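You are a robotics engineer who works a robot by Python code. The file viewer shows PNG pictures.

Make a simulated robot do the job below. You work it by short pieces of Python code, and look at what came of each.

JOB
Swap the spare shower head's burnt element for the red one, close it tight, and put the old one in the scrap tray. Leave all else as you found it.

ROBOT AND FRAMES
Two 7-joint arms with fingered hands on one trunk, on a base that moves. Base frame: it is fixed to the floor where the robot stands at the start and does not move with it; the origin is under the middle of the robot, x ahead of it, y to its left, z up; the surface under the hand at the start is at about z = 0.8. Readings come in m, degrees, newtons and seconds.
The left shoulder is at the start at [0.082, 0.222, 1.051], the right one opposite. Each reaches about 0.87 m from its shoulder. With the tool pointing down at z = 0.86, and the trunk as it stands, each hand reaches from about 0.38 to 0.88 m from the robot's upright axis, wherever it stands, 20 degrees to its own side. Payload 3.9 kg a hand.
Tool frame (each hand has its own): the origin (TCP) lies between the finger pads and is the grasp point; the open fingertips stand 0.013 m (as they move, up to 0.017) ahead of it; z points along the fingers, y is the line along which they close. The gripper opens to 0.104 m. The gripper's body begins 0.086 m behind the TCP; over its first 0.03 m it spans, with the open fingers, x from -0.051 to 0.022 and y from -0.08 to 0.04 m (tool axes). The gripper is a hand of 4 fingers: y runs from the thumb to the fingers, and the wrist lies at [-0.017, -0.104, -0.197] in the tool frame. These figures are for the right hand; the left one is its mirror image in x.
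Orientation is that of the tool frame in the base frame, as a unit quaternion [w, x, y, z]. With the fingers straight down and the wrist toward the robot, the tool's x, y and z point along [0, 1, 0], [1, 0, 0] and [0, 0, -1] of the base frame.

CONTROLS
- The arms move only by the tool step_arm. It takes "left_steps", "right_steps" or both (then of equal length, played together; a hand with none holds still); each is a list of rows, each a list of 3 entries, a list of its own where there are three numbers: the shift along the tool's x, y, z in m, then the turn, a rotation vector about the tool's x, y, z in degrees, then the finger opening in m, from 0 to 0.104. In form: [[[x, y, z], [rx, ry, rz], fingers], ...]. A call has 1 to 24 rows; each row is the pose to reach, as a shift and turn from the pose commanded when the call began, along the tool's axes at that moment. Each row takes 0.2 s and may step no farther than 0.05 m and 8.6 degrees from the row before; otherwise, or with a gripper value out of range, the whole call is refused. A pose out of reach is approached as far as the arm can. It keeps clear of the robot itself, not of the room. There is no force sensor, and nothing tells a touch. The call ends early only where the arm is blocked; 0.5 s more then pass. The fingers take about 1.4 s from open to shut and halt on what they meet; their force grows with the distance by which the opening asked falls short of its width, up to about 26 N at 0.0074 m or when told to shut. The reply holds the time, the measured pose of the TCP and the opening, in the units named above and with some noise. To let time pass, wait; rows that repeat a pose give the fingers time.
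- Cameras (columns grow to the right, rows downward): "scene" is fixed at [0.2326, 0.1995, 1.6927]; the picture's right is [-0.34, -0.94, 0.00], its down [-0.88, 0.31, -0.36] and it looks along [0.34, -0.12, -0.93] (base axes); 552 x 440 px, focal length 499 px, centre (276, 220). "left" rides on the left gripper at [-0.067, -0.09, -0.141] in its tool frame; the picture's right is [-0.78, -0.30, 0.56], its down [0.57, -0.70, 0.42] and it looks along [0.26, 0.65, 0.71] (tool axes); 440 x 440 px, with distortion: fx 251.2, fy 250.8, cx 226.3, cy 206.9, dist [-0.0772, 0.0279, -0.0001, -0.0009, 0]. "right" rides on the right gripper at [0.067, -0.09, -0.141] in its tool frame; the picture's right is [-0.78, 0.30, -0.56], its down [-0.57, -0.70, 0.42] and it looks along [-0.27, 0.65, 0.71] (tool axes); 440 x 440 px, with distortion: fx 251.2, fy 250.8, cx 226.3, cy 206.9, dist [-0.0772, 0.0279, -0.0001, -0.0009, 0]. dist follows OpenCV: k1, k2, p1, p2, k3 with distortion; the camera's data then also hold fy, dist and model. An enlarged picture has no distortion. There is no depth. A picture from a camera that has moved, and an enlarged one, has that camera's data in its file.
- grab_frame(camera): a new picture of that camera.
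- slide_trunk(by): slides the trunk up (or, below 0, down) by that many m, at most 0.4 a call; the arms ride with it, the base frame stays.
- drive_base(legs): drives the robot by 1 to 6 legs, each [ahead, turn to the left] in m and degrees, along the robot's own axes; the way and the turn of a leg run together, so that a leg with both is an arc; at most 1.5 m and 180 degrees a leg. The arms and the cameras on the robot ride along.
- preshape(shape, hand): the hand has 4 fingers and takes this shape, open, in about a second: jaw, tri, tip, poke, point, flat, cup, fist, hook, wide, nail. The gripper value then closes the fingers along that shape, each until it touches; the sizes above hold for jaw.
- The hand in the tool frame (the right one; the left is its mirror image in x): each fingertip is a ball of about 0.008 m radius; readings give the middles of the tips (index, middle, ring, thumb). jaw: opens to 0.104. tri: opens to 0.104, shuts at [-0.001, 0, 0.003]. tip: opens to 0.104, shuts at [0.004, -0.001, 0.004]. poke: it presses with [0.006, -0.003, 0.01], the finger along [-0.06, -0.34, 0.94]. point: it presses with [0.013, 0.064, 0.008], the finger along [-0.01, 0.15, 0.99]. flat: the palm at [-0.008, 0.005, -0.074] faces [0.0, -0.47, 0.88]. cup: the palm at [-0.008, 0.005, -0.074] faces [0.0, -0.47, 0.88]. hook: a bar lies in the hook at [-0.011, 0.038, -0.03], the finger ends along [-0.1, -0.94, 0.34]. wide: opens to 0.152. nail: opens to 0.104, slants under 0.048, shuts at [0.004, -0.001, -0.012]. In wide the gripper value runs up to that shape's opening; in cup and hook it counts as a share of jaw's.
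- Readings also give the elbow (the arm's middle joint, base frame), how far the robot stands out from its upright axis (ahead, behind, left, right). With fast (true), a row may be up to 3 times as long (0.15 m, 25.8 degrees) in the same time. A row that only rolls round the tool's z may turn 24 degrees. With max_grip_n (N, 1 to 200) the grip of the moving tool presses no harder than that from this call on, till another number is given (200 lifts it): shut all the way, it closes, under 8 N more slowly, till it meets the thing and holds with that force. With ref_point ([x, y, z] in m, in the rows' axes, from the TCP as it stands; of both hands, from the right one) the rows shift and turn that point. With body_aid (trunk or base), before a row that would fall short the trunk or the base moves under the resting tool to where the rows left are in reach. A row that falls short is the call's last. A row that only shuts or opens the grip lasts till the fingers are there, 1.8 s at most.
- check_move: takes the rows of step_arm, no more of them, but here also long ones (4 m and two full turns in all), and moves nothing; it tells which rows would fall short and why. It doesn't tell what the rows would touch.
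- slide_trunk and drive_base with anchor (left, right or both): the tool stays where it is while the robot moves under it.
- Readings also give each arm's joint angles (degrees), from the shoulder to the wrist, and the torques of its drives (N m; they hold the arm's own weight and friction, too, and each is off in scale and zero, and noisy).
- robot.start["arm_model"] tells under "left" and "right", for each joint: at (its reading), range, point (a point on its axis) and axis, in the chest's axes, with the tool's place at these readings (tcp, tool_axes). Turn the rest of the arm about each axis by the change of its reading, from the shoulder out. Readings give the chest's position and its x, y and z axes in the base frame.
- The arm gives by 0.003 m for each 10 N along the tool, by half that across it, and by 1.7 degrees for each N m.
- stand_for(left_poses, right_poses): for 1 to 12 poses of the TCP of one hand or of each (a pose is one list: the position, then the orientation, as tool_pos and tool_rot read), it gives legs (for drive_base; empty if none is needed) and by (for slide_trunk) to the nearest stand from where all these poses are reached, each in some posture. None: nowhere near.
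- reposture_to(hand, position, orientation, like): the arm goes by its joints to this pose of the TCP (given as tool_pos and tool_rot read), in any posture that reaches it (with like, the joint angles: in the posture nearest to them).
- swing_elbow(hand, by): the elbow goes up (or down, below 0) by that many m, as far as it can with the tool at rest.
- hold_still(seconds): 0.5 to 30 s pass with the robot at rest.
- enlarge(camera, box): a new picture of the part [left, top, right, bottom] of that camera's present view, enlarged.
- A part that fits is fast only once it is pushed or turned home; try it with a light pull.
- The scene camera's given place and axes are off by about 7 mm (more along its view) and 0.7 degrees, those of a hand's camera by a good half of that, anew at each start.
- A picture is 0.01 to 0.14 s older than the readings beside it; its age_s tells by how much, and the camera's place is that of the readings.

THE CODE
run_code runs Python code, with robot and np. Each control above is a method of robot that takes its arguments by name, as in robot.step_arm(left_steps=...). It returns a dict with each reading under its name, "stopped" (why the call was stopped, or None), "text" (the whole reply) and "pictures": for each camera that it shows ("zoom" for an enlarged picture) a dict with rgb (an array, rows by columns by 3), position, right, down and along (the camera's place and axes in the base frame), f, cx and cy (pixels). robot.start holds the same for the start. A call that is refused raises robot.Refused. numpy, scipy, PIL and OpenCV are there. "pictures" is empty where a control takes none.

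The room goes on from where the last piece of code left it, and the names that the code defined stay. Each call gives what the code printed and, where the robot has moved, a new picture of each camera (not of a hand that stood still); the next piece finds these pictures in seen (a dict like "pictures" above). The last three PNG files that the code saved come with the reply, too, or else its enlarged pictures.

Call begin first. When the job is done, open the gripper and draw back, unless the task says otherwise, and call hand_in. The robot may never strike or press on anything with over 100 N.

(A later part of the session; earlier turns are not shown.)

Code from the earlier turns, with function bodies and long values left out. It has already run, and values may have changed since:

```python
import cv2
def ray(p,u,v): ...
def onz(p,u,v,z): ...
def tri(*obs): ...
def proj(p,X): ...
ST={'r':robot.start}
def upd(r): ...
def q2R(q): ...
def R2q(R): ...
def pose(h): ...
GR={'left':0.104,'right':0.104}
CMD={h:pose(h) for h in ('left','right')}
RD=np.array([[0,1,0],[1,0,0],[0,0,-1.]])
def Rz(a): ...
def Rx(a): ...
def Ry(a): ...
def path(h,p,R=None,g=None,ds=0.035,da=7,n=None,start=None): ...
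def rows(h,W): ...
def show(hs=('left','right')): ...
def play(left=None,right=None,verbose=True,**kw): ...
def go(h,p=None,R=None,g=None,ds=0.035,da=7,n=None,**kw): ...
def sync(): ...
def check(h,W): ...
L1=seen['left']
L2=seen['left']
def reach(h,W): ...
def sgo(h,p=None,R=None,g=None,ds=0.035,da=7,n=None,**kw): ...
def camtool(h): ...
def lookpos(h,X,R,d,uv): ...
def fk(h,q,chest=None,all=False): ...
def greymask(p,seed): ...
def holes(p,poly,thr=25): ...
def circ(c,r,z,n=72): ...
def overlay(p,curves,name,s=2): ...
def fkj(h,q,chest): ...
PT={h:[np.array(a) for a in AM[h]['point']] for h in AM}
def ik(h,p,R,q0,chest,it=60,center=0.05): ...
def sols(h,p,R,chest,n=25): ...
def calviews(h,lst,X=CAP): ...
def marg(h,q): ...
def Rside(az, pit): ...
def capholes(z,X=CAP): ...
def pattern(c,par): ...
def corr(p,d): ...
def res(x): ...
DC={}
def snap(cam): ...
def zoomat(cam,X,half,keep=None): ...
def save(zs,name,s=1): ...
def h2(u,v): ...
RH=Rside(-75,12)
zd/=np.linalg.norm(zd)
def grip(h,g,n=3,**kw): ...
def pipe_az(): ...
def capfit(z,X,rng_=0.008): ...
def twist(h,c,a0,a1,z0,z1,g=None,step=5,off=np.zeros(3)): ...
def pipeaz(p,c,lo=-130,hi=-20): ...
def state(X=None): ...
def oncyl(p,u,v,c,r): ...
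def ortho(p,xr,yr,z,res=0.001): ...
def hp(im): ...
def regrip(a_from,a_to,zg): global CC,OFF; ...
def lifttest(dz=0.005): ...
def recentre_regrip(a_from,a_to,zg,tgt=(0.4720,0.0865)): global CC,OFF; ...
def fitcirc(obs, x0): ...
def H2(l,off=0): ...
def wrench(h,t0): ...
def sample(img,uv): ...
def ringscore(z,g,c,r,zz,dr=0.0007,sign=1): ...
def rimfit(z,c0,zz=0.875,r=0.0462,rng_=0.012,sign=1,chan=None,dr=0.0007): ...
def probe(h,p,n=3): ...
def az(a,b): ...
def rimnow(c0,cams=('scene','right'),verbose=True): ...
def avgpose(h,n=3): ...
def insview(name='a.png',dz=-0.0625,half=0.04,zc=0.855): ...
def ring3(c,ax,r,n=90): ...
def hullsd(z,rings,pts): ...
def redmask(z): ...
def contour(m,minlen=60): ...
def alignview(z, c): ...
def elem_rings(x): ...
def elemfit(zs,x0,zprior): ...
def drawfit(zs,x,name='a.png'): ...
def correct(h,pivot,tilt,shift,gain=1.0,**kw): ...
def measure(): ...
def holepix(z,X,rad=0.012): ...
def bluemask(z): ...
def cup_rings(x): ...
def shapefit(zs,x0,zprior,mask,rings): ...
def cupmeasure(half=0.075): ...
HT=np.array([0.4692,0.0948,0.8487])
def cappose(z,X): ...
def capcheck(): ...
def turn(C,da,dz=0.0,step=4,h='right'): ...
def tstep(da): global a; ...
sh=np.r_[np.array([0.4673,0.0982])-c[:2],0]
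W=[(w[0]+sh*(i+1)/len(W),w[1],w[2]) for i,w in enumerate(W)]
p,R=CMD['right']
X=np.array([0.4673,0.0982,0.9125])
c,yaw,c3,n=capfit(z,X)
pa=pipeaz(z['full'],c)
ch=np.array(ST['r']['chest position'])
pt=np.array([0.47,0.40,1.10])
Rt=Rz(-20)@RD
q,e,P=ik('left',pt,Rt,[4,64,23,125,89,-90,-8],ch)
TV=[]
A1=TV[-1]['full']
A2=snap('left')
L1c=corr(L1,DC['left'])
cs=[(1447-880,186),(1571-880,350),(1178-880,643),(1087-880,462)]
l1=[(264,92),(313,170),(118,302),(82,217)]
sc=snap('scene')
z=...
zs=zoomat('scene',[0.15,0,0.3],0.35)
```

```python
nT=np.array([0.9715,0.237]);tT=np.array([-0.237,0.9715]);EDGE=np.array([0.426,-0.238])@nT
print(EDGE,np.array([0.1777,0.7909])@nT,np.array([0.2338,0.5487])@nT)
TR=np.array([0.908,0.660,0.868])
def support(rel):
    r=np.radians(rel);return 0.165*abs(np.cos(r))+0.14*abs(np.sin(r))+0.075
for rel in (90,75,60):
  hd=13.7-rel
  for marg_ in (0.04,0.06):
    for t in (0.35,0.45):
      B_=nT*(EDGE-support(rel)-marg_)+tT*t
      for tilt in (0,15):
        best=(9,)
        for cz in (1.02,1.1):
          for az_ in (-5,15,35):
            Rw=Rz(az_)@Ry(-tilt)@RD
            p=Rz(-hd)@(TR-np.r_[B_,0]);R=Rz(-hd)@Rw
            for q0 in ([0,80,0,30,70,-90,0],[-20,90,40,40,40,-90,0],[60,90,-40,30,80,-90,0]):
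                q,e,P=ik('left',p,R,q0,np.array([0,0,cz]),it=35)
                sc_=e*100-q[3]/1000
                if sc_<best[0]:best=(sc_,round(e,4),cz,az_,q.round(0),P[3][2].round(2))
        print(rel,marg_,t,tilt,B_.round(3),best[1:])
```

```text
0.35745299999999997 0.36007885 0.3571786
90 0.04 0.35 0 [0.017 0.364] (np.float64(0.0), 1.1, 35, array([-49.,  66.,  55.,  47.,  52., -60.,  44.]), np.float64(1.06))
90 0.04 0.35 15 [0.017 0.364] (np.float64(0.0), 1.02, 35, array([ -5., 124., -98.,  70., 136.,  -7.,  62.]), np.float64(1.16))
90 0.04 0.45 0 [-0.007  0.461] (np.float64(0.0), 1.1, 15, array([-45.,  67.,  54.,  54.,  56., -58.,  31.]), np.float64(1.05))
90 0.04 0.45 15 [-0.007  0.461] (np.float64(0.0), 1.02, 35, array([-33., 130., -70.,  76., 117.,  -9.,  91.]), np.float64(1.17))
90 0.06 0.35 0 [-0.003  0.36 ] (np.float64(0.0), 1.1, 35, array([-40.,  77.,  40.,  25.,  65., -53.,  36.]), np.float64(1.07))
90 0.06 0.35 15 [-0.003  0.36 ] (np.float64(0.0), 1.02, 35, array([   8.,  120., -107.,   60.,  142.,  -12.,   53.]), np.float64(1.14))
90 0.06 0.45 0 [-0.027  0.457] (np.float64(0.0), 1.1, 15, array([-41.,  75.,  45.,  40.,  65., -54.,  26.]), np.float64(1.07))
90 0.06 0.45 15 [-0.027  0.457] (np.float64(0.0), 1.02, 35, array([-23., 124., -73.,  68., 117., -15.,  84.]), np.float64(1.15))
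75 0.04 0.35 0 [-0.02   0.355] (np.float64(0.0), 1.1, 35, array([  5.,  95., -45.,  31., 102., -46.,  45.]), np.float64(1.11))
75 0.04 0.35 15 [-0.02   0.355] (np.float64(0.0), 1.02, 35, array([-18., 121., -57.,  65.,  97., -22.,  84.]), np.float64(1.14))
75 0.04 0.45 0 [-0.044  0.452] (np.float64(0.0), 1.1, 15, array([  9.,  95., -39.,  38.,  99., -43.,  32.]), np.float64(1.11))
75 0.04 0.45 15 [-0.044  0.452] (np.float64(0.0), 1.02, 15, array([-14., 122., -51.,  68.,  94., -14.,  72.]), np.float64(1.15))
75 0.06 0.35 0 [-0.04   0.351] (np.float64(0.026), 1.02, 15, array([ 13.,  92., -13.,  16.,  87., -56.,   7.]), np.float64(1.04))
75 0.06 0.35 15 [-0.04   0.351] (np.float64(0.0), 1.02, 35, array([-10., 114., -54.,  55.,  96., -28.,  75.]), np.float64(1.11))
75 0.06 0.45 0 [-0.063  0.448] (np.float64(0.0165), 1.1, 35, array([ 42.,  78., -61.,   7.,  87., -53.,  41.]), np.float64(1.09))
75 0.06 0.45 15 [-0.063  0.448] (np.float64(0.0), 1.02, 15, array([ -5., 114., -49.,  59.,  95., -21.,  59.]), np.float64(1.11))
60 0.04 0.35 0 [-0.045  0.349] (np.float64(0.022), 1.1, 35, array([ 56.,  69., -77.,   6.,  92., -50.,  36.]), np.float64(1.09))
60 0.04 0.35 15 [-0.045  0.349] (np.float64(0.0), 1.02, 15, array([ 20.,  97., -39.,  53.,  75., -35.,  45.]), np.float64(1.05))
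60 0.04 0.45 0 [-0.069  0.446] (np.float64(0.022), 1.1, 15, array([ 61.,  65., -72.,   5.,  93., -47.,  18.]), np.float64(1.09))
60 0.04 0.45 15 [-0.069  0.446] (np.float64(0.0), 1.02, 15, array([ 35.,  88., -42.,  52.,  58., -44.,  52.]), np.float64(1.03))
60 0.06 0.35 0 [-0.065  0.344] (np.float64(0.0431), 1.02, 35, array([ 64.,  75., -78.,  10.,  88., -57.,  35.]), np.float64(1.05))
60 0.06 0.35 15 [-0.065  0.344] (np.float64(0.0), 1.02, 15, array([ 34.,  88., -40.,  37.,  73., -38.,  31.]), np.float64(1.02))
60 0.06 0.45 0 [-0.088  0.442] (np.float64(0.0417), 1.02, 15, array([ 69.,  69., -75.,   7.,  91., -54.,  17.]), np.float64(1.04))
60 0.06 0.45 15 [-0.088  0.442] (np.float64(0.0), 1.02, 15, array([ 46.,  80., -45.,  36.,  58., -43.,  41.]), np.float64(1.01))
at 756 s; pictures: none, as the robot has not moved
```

```python
sgo('left',[0.47,0.45,1.08],Rz(0)@RD,verbose=False)
sgo('left',[0.62,0.16,1.02],Rz(-35)@RD,verbose=False)
sgo('left',[0.631,0.142,0.94],Rz(-35)@RD,ds=0.02);upd(robot.hold_still(seconds=0.6))
X=np.array([0.631,0.142,0.867])
zs=[zoomat(c,X-[0,0,0.025],0.05) for c in ('left','right')]
cv_=[circ(X,0.0112,0.866),circ(X,0.0112,0.852),circ(X,0.0142,0.81),circ(X,0.0142,0.80)]
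save([overlay(z,cv_,'a.png') for z in zs],'a.png')
```

```text
left pos [0.631  0.1418 0.9397] err mm [ 0.  -0.2 -0.3] rot err [0. 0. 0.] grip 0.0489 
   q [40.0, 49.1, -39.2, 103.5, 55.0, -64.3, 14.1] tau [13.79, 5.66, 9.1, 4.62, -1.09, 0.73, 0.17] elbow [0.2665, 0.4049, 1.0781]
at 763 s; pictures: scene, left, a.png
```

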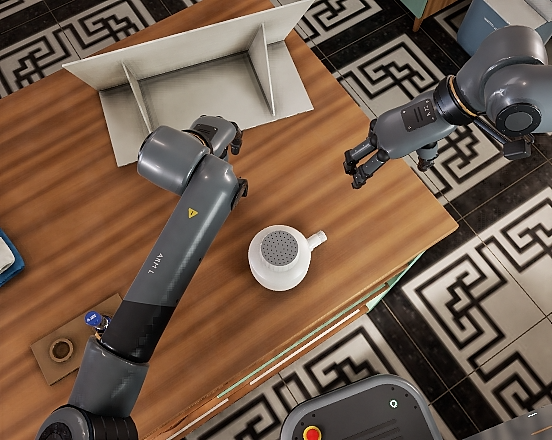

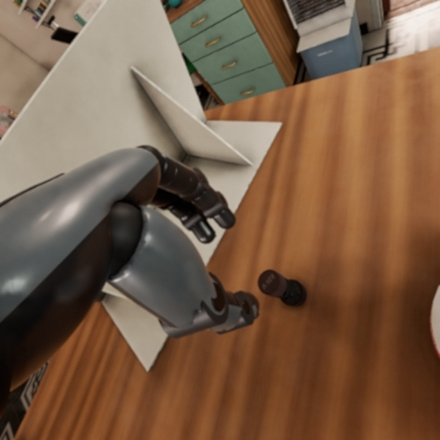

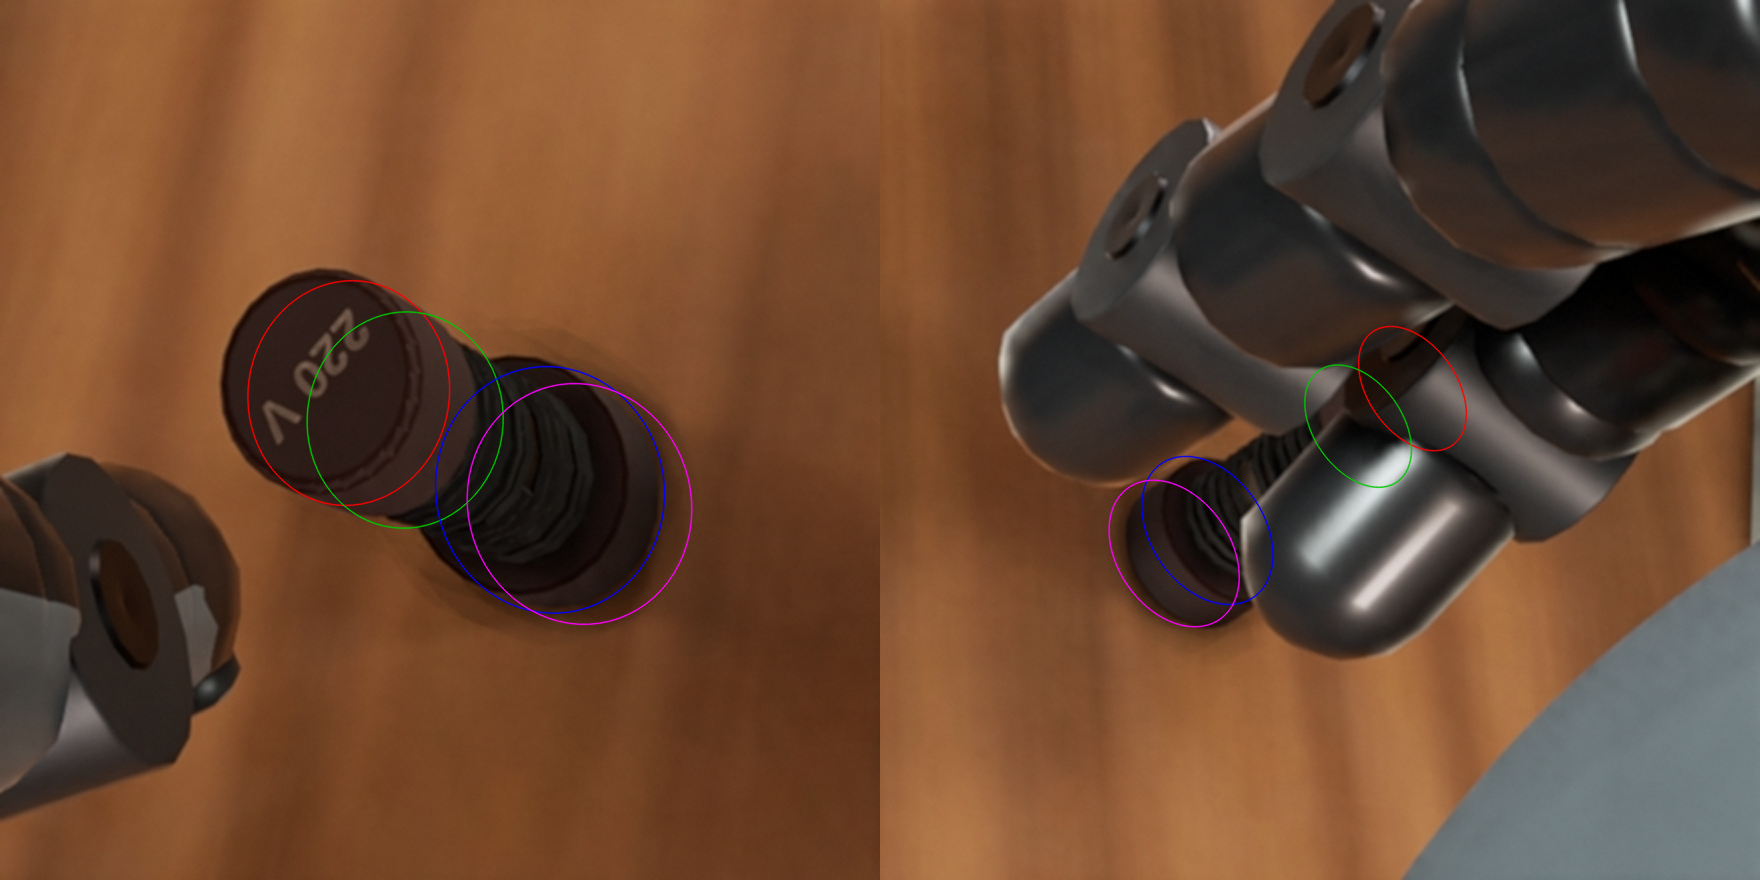

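```python
X=onz(zs[0],*h2(320,378),0.867);print(X)
tgt=np.array([X[0],X[1],0.8625])
sgo('left',tgt+[0,0,0.03],ds=0.012,verbose=False)
sgo('left',tgt,ds=0.006)
for g in (0.03,0.02,0.005): grip('left',g)
sgo('left',tgt+[0,0,0.03],ds=0.006,verbose=False)
sgo('left',tgt+[0,0,0.16],ds=0.02,verbose=False)
sgo('left',[0.48,0.36,1.06],Rz(10)@RD,ds=0.025,da=5)
sgo('right',[0.44,-0.12,1.10],Rz(70)@RD)
p=pose('left')[0];save([zoomat('left',p-[0,0,0.03],0.05)],'a.png',1.5)
print(ST['r']['stands out'])
```

```text
[0.6336 0.1422 0.867 ]
left pos [0.6342 0.1433 0.8618] err mm [ 0.6  1.1 -0.7] rot err [0. 0. 0.] grip 0.0489 
   q [35.8, 45.1, -43.2, 96.8, 50.0, -56.2, 11.4] tau [14.35, 4.74, 8.16, 5.25, -1.06, 0.71, 0.16] elbow [0.2539, 0.395, 1.0512]
left asked 0.03 width 0.0298 [[-0.0085, 0.0226, 0.0044], [0.0115, 0.0233, 0.0038], [0.0305, -0.0068, -0.054], [-0.0004, -0.0249, 0.0033]]
left asked 0.02 width 0.0187 [[-0.0082, 0.0188, 0.0042], [0.0113, 0.0177, 0.0044], [0.0305, -0.0068, -0.054], [-0.0002, -0.0187, 0.0025]]
left asked 0.005 width 0.0034 [[-0.0075, 0.0102, 0.0042], [0.0108, 0.0098, 0.0036], [0.0305, -0.0068, -0.054], [-0.0002, -0.0107, 0.0027]]
left pos [0.4788 0.3598 1.0578] err mm [-1.2 -0.2 -2.2] rot err [-0.1 -0.2  0.3] grip 0.0034 
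   q [-7.9, 73.9, 14.6, 137.0, 55.7, -81.6, 49.1] tau [6.68, 8.99, 7.71, 1.26, -1.17, 0.26, 0.16] elbow [0.0745, 0.5041, 1.1346]
right pos [ 0.4398 -0.1216  1.1001] err mm [-0.2 -1.6  0.1] rot err [ 0.1 -0.  -0. ] grip 0.0885 
   q [103.1, 95.8, -88.2, 137.7, 119.6, -46.5, -13.7] tau [10.6, 0.55, 7.65, -3.59, -0.52, 0.62, 0.02] elbow [0.1736, -0.4744, 1.3384]
[0.53, 0.235, 0.58, 0.549]
at 778 s; pictures: scene, right, left, a.png
```

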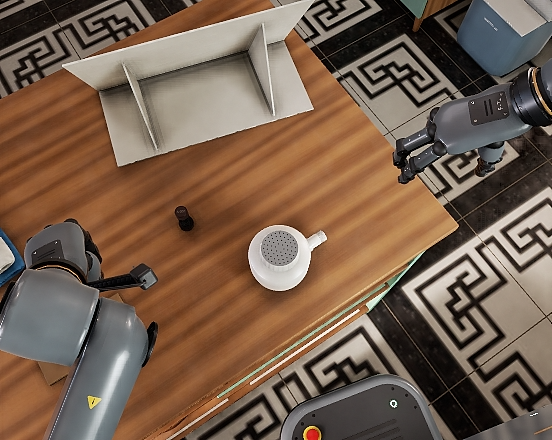

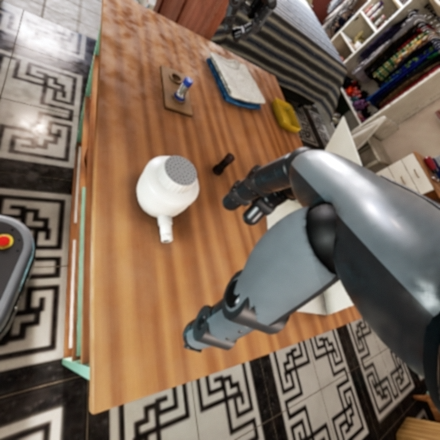

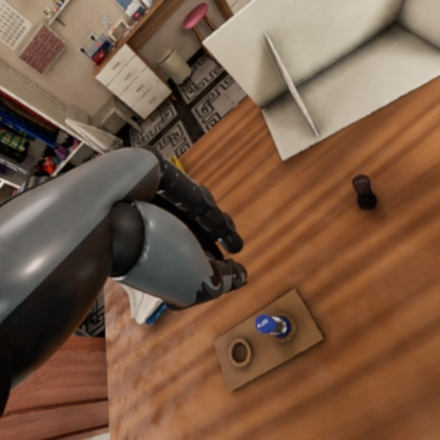

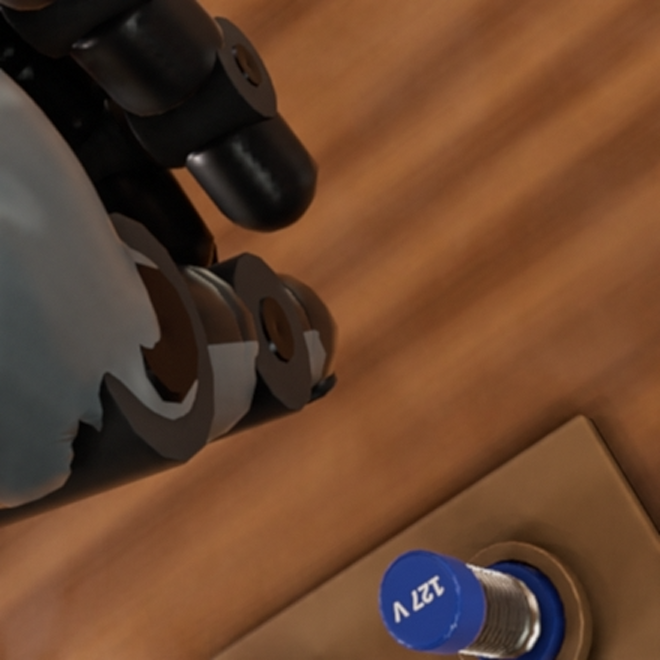

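```python
sc=snap('scene');lp=snap('left')
print(tri((sc,181,212),(lp,360,182)))
X=tri((sc,181,212),(lp,360,182))[0]
grip('left',0.055)
R=Rz(-20)@RD;p=lookpos('left',X,R,0.24,(335,250));print(p)
sgo('left',p,R);upd(robot.hold_still(seconds=0.6))
E2=[zoomat(c,X-[0,0,0.03],0.05) for c in ('left','right','scene')]
save(E2[:2],'a.png',2);save(E2[2:],'b.png',2)
```

```text
(array([0.6045, 0.2379, 0.868 ]), [0.001, 0.001])
left asked 0.055 width 0.0536 [[-0.0105, 0.0344, 0.0043], [0.0117, 0.0351, 0.0041], [0.0305, -0.0068, -0.054], [0.0004, -0.0364, 0.0017]]
[0.6294 0.2949 0.9523]
left pos [0.6308 0.2939 0.9529] err mm [ 1.4 -1.   0.6] rot err [-0.1 -0.2  0. ] grip 0.0536 
   q [28.9, 61.4, -26.8, 103.6, 59.0, -62.3, 15.1] tau [12.65, 7.78, 9.55, 4.23, -1.12, 0.66, 0.14] elbow [0.2101, 0.458, 1.1018]
at 782 s; pictures: scene, left, a.png, b.png
```

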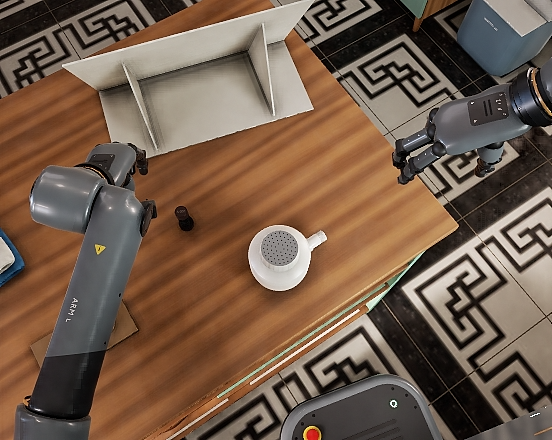

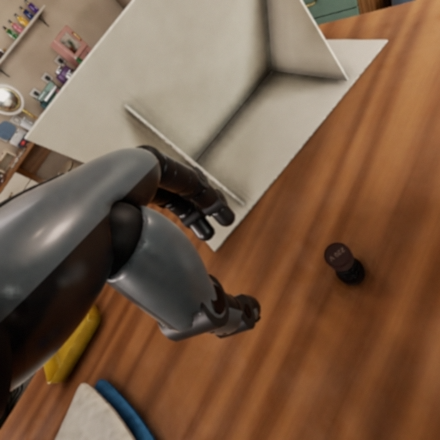

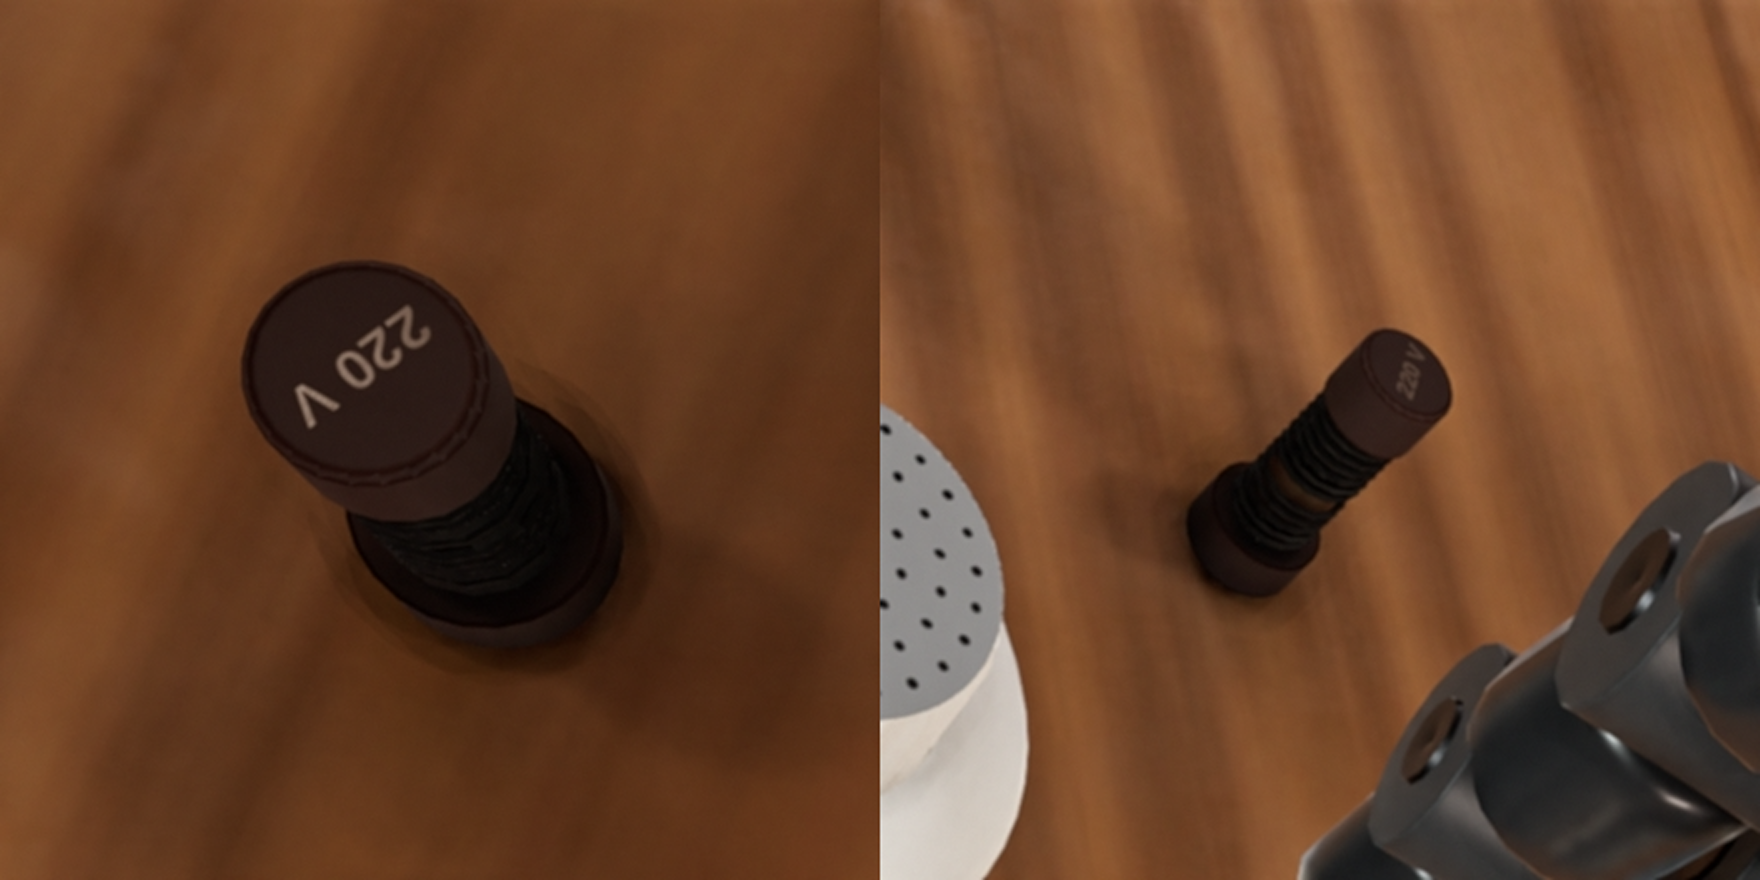

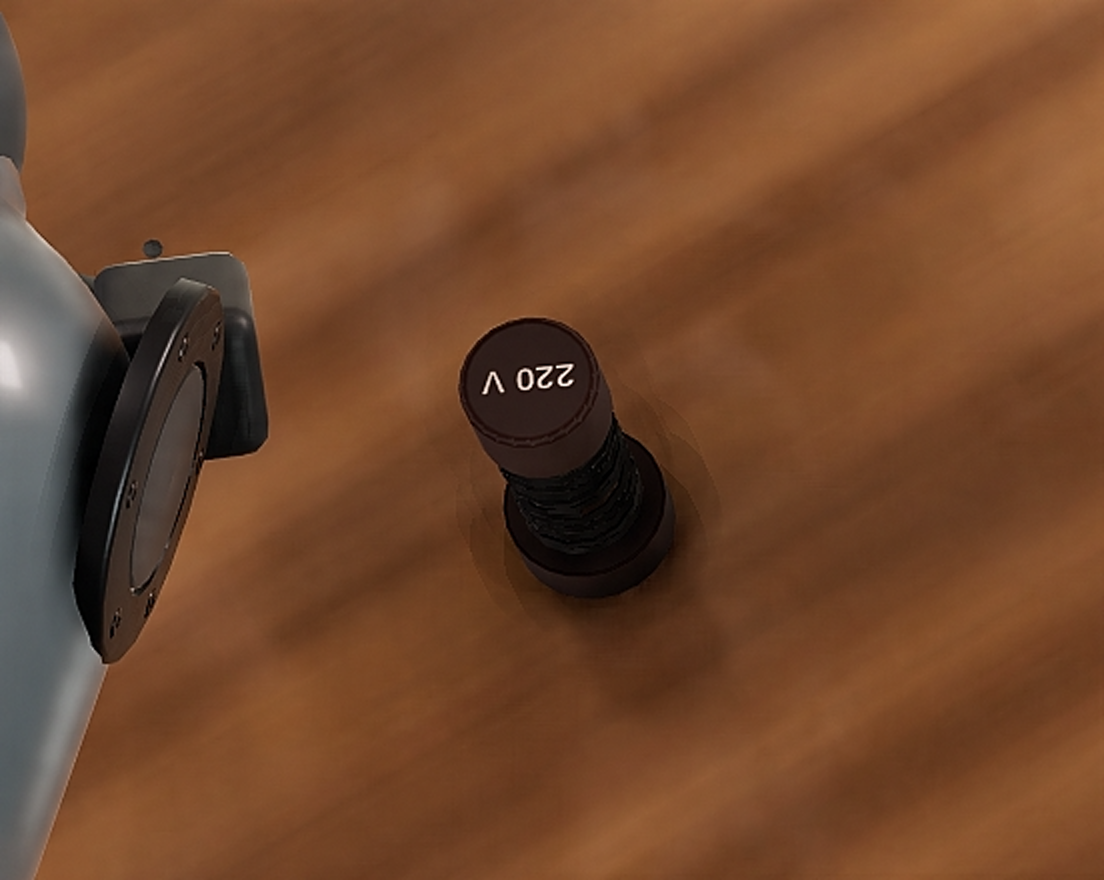

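```python
X=np.array([0.6045,0.2379,0.867])
E3=[zoomat(c,X-[0,0,0.03],0.06) for c in ['left','right','scene']]
for z in E3: print(z['rgb'].shape, proj(z,X), proj(z,X-[0,0,0.067]))
def drawc(z,curves,s=1):
    im=cv2.resize(z['rgb'],None,fx=s,fy=s,interpolation=cv2.INTER_CUBIC).copy()
    for C in curves:
        uv=proj(z,C)
        for u,v in uv:
            cv2.circle(im,(int(round((u+0.5)*s-0.5)),int(round((v+0.5)*s-0.5))),1,(0,255,0),-1)
    return im
def ring(c,r,n=24):
    a=np.linspace(0,2*np.pi,n,endpoint=False);return np.array(c)+np.stack([r*np.cos(a),r*np.sin(a),0*a],1)
save([drawc(z,[ring(X,0.0115),ring(X-[0,0,0.067],0.014)]) for z in E3],'a.png')
save([snap('scene'),snap('left')],'b.png',2)
print(ST['r']['left_fingertips'])
```

```text
(440, 440, 3) [[188.8133 183.1861]] [[243.436  251.3514]]
(440, 440, 3) [[263.1529 182.6436]] [[177.2917 269.3681]]
(440, 552, 3) [[262.8008 186.3281]] [[296.656  259.0619]]
[[-0.0105, 0.0344, 0.0043], [0.0117, 0.0351, 0.0041], [0.0305, -0.0068, -0.054], [0.0004, -0.0364, 0.0017]]
at 782 s; pictures: a.png, b.png
```

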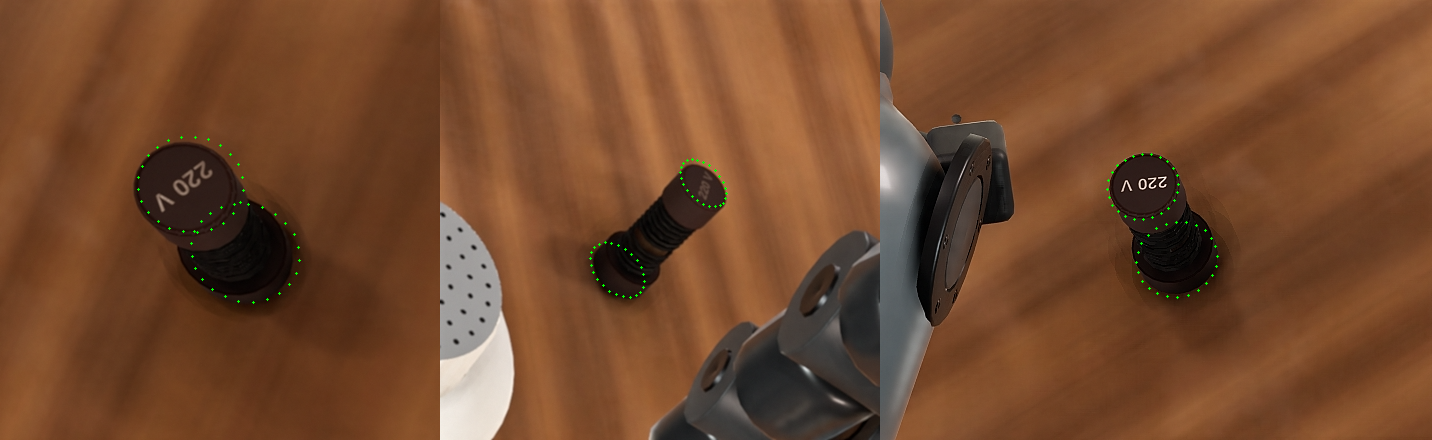

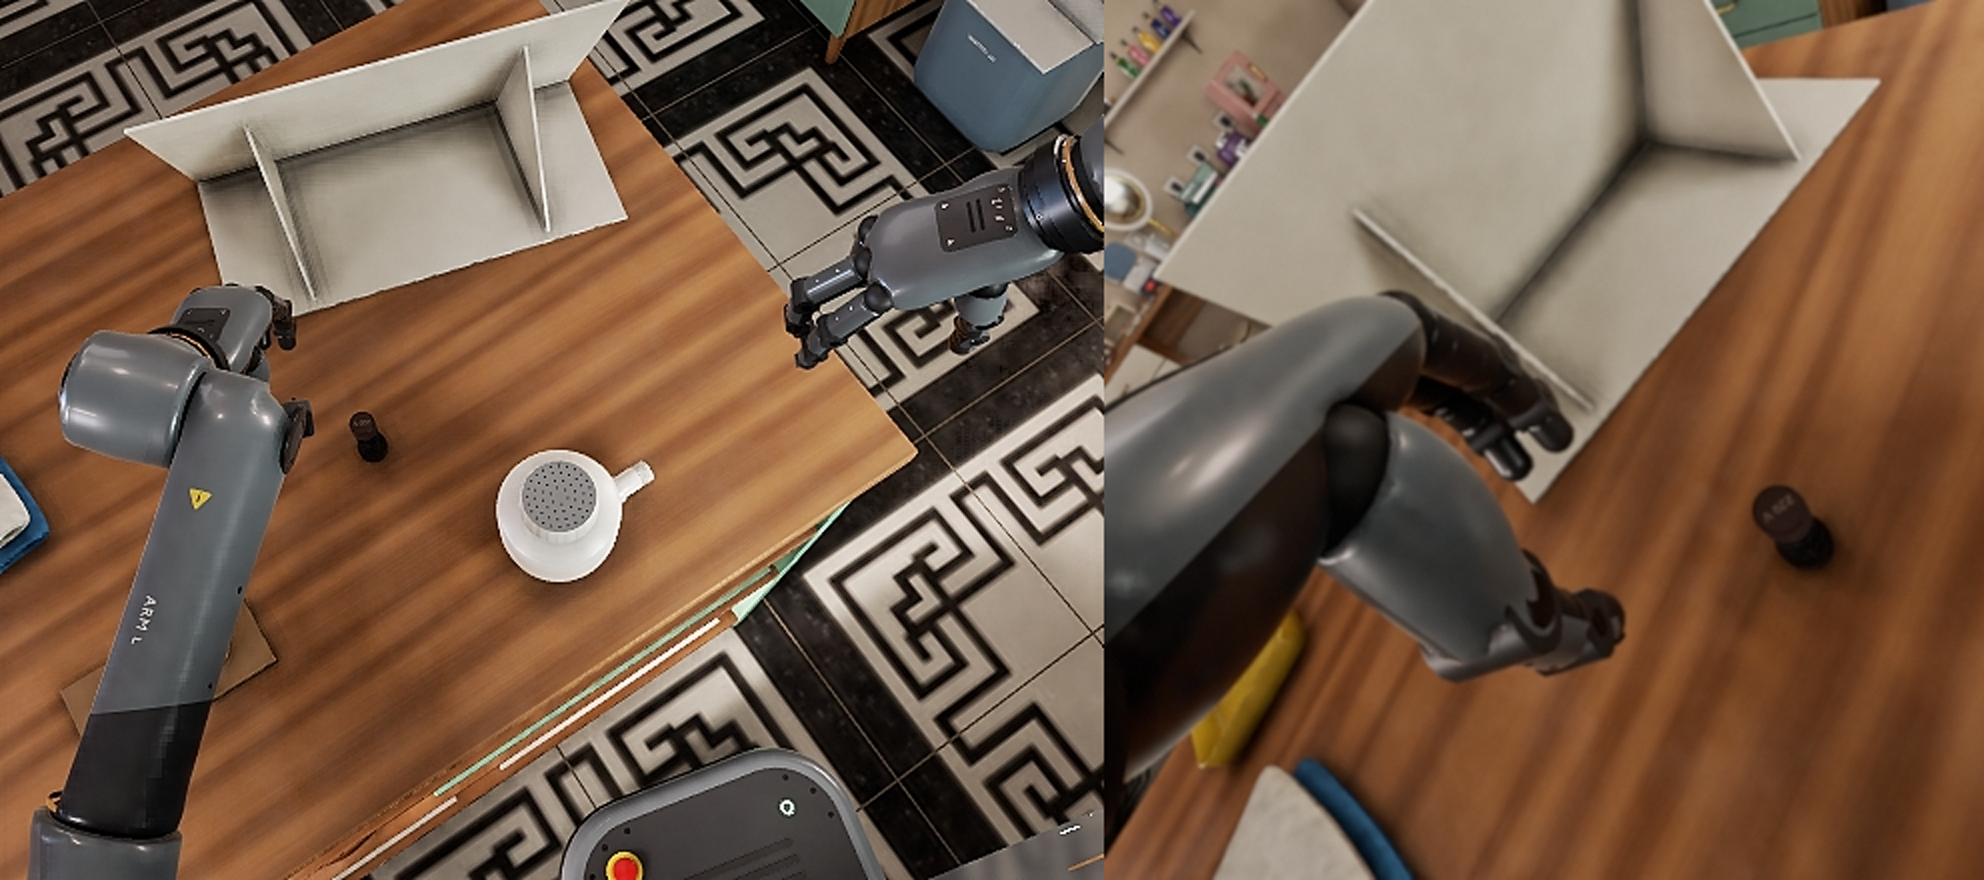

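```python
x,res=tri((E3[0],186,187),(E3[1],264,185),(E3[2],265,187));print(x,res)
for z,uv in zip(E3,[(186,187),(264,185),(265,187)]): print(onz(z,*uv,0.867))
RP=Rz(-20)@RD
XE=np.array([0.6048,0.2388])
sgo('left',[*XE,0.935],RP,0.05,verbose=False)
sgo('left',[*XE,0.892],RP,0.05,ds=0.015,verbose=False)
upd(robot.hold_still(seconds=0.5))
show(['left']);print(ST['r']['left_fingertips'])
X=np.array([*XE,0.867])
E4=[zoomat(c,X,0.06) for c in ['left','right']]
p,R=pose('left');tips=p+np.array(ST['r']['left_fingertips'])@R.T
save([drawc(z,[ring(X,0.0115),ring(X-[0,0,0.067],0.014),tips],2) for z in E4],'a.png')
```

```text
[0.6051 0.2381 0.8656] [0.0008, 0.0006, 0.0008]
[0.6044 0.239  0.867 ]
[0.6049 0.2369 0.867 ]
[0.6041 0.2373 0.867 ]
left pos [0.6056 0.2385 0.8915] err mm [ 0.8 -0.3 -0.5] rot err [-0.1 -0.2  0. ] grip 0.0494 
   q [23.9, 56.1, -32.8, 108.1, 46.0, -58.9, 23.6] tau [11.94, 7.11, 8.75, 4.43, -1.03, 0.52, 0.15] elbow [0.1994, 0.4463, 1.0682]
[[-0.0101, 0.0323, 0.004], [0.0113, 0.0327, 0.004], [0.0305, -0.0068, -0.054], [0.0001, -0.034, 0.0033]]
at 784 s; pictures: scene, left, a.png
```

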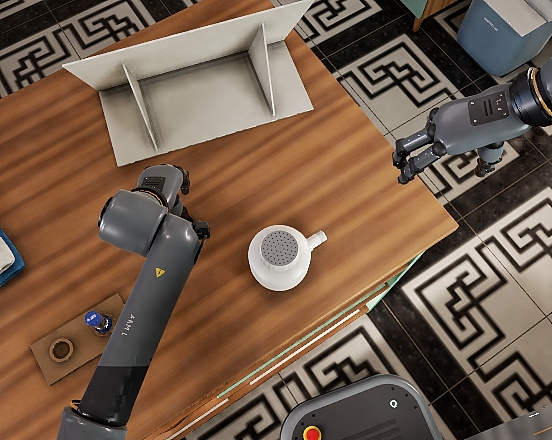

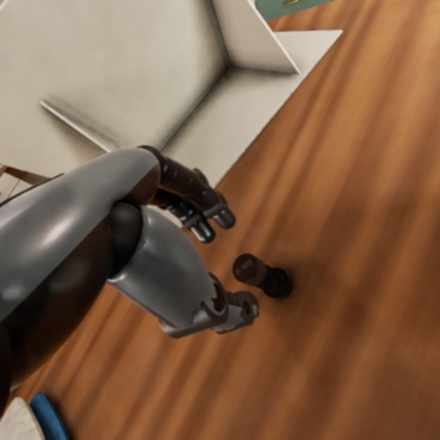

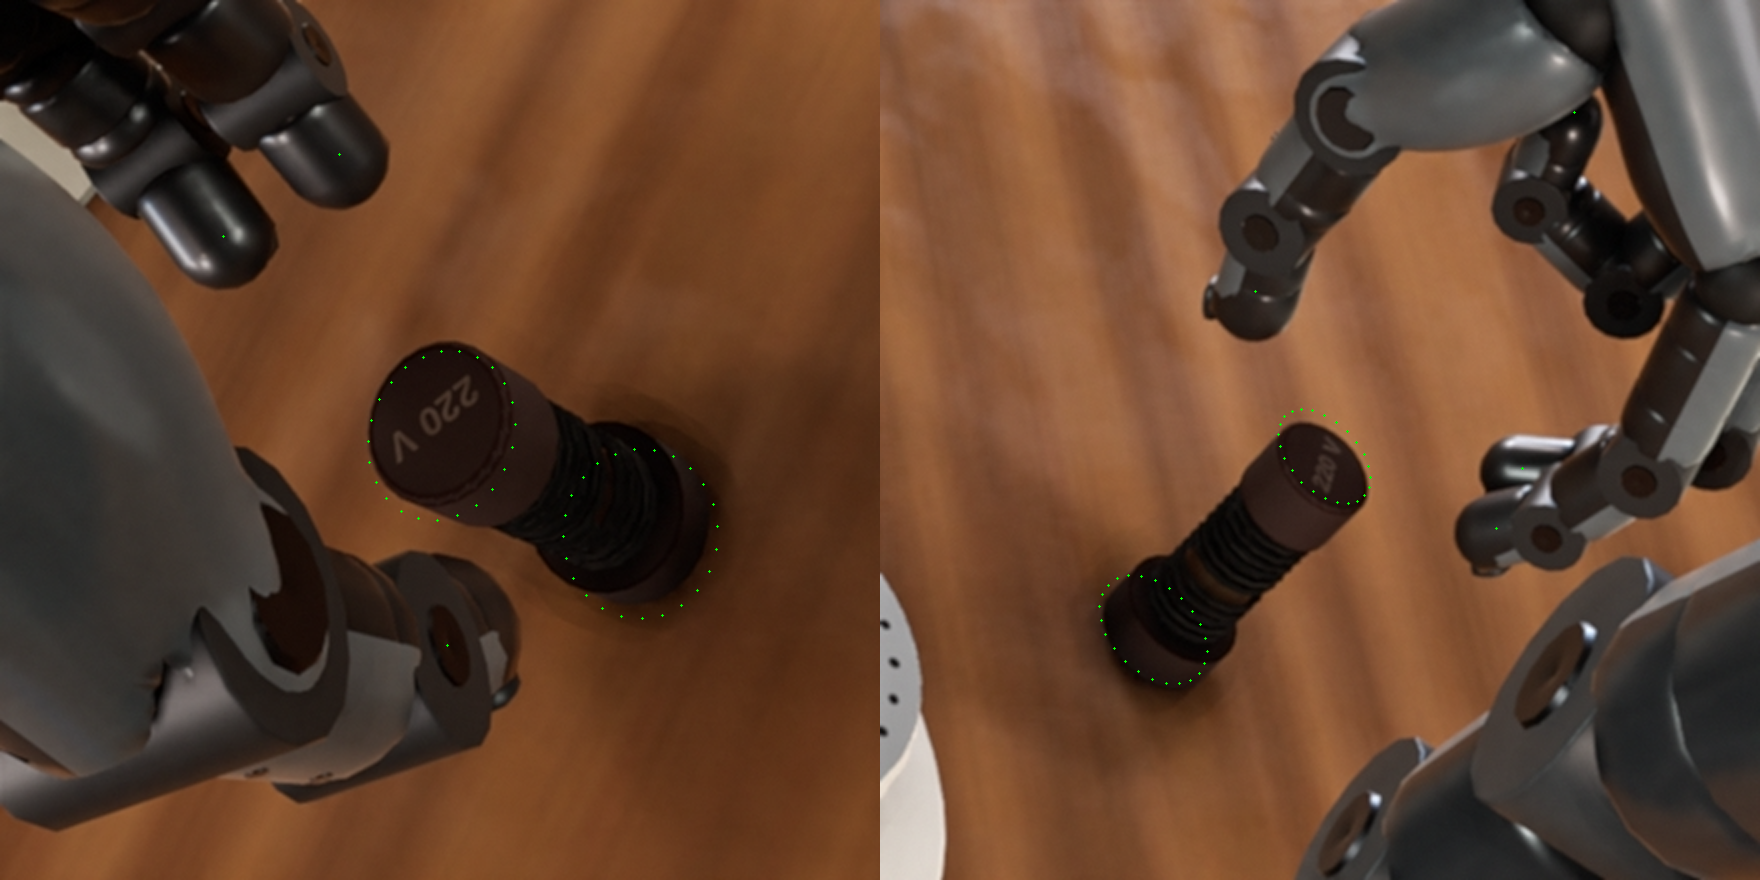

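```python
x,res=tri((E4[0],*h2(442,421)),(E4[1],*h2(443,467)));print(x,res)
x2,res=tri((E4[0],*h2(442,421)),(E4[1],*h2(443,467)),(E3[0],186,187));print(x2,res)
p,R=pose('left');print('in tool',R.T@(x-p))
XE=x2[:2]
tgt=np.array([*XE,0.862])-RP@np.array([0.0005,0.0,0])-np.array([0.0008,-0.0003,0])
sgo('left',tgt,RP,0.044,ds=0.008,verbose=False)
upd(robot.hold_still(seconds=0.5))
show(['left']);print(ST['r']['left_fingertips'])
X=np.array([*XE,x2[2]])
E5=[zoomat(c,X,0.05) for c in ['left','right']]
p,R=pose('left');tips=p+np.array(ST['r']['left_fingertips'])@R.T
print('in tool',R.T@(X-p))
save([drawc(z,[ring(X,0.0115),tips],2) for z in E5],'a.png')
```

```text
[0.6061 0.2377 0.8653] [0.0005, 0.0005]
[0.606  0.2382 0.8648] [0.001, 0.0001, 0.0009]
in tool [-0.0006  0.0007  0.0262]
left pos [0.6043 0.2382 0.8621] err mm [-0.8  0.2  0.1] rot err [-0.1 -0.2  0. ] grip 0.0443 
   q [22.7, 54.0, -34.6, 105.3, 43.4, -55.9, 23.1] tau [11.82, 7.25, 8.36, 4.61, -1.08, 0.61, 0.06] elbow [0.1918, 0.4367, 1.0562]
[[-0.0106, 0.0303, 0.0033], [0.0106, 0.0297, 0.0044], [0.0305, -0.0068, -0.054], [-0.0002, -0.0306, 0.003]]
in tool [ 0.0006  0.0016 -0.0027]
at 786 s; pictures: scene, left, a.png
```

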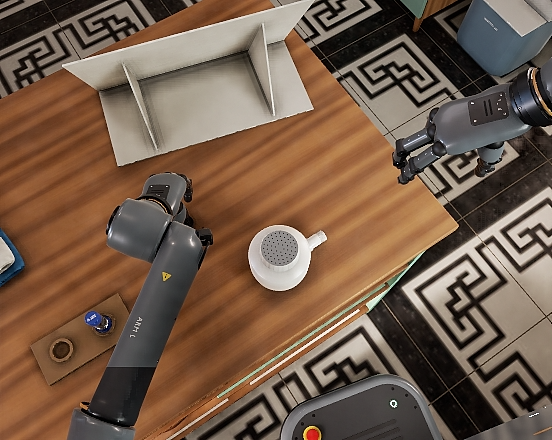

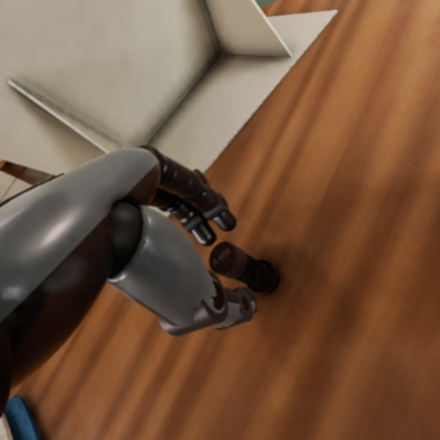

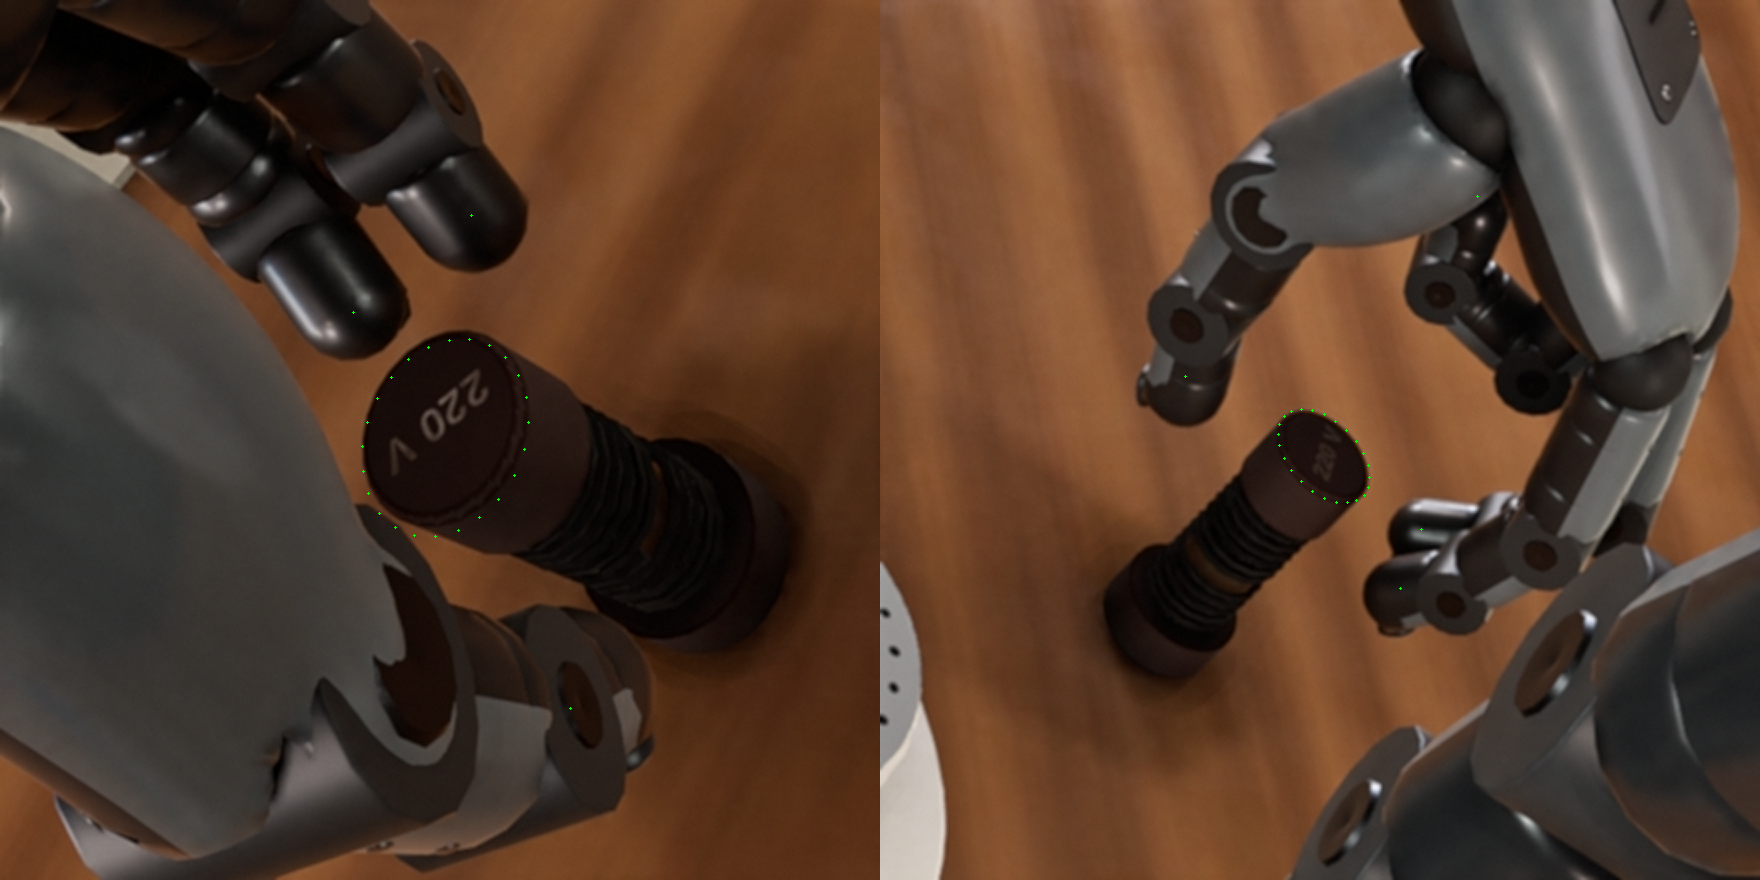

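```python
p0,R0=CMD['left']
go('left',p0+[0.0008,-0.0003,-0.001],RP,0.034,n=2,verbose=False,max_grip_n=5)
for g in [0.028,0.024]:
    grip('left',g,2,max_grip_n=5)
E6=[zoomat(c,X,0.05) for c in ['left','right']]
p,R=pose('left');tips=p+np.array(ST['r']['left_fingertips'])@R.T
print('in tool',R.T@(X-p))
save([drawc(z,[ring(X,0.0115),tips],2) for z in E6],'a.png')
```

```text
left asked 0.028 width 0.0284 [[-0.0097, 0.0221, 0.0036], [0.0113, 0.022, 0.0051], [0.0305, -0.0068, -0.054], [0.0, -0.0227, 0.004]]
left asked 0.024 width 0.0246 [[-0.0077, 0.0193, 0.0041], [0.0104, 0.0201, 0.0044], [0.03, -0.0078, -0.0556], [-0.0001, -0.0201, 0.0021]]
in tool [ 0.      0.0004 -0.0031]
at 789 s; pictures: scene, left, a.png
```

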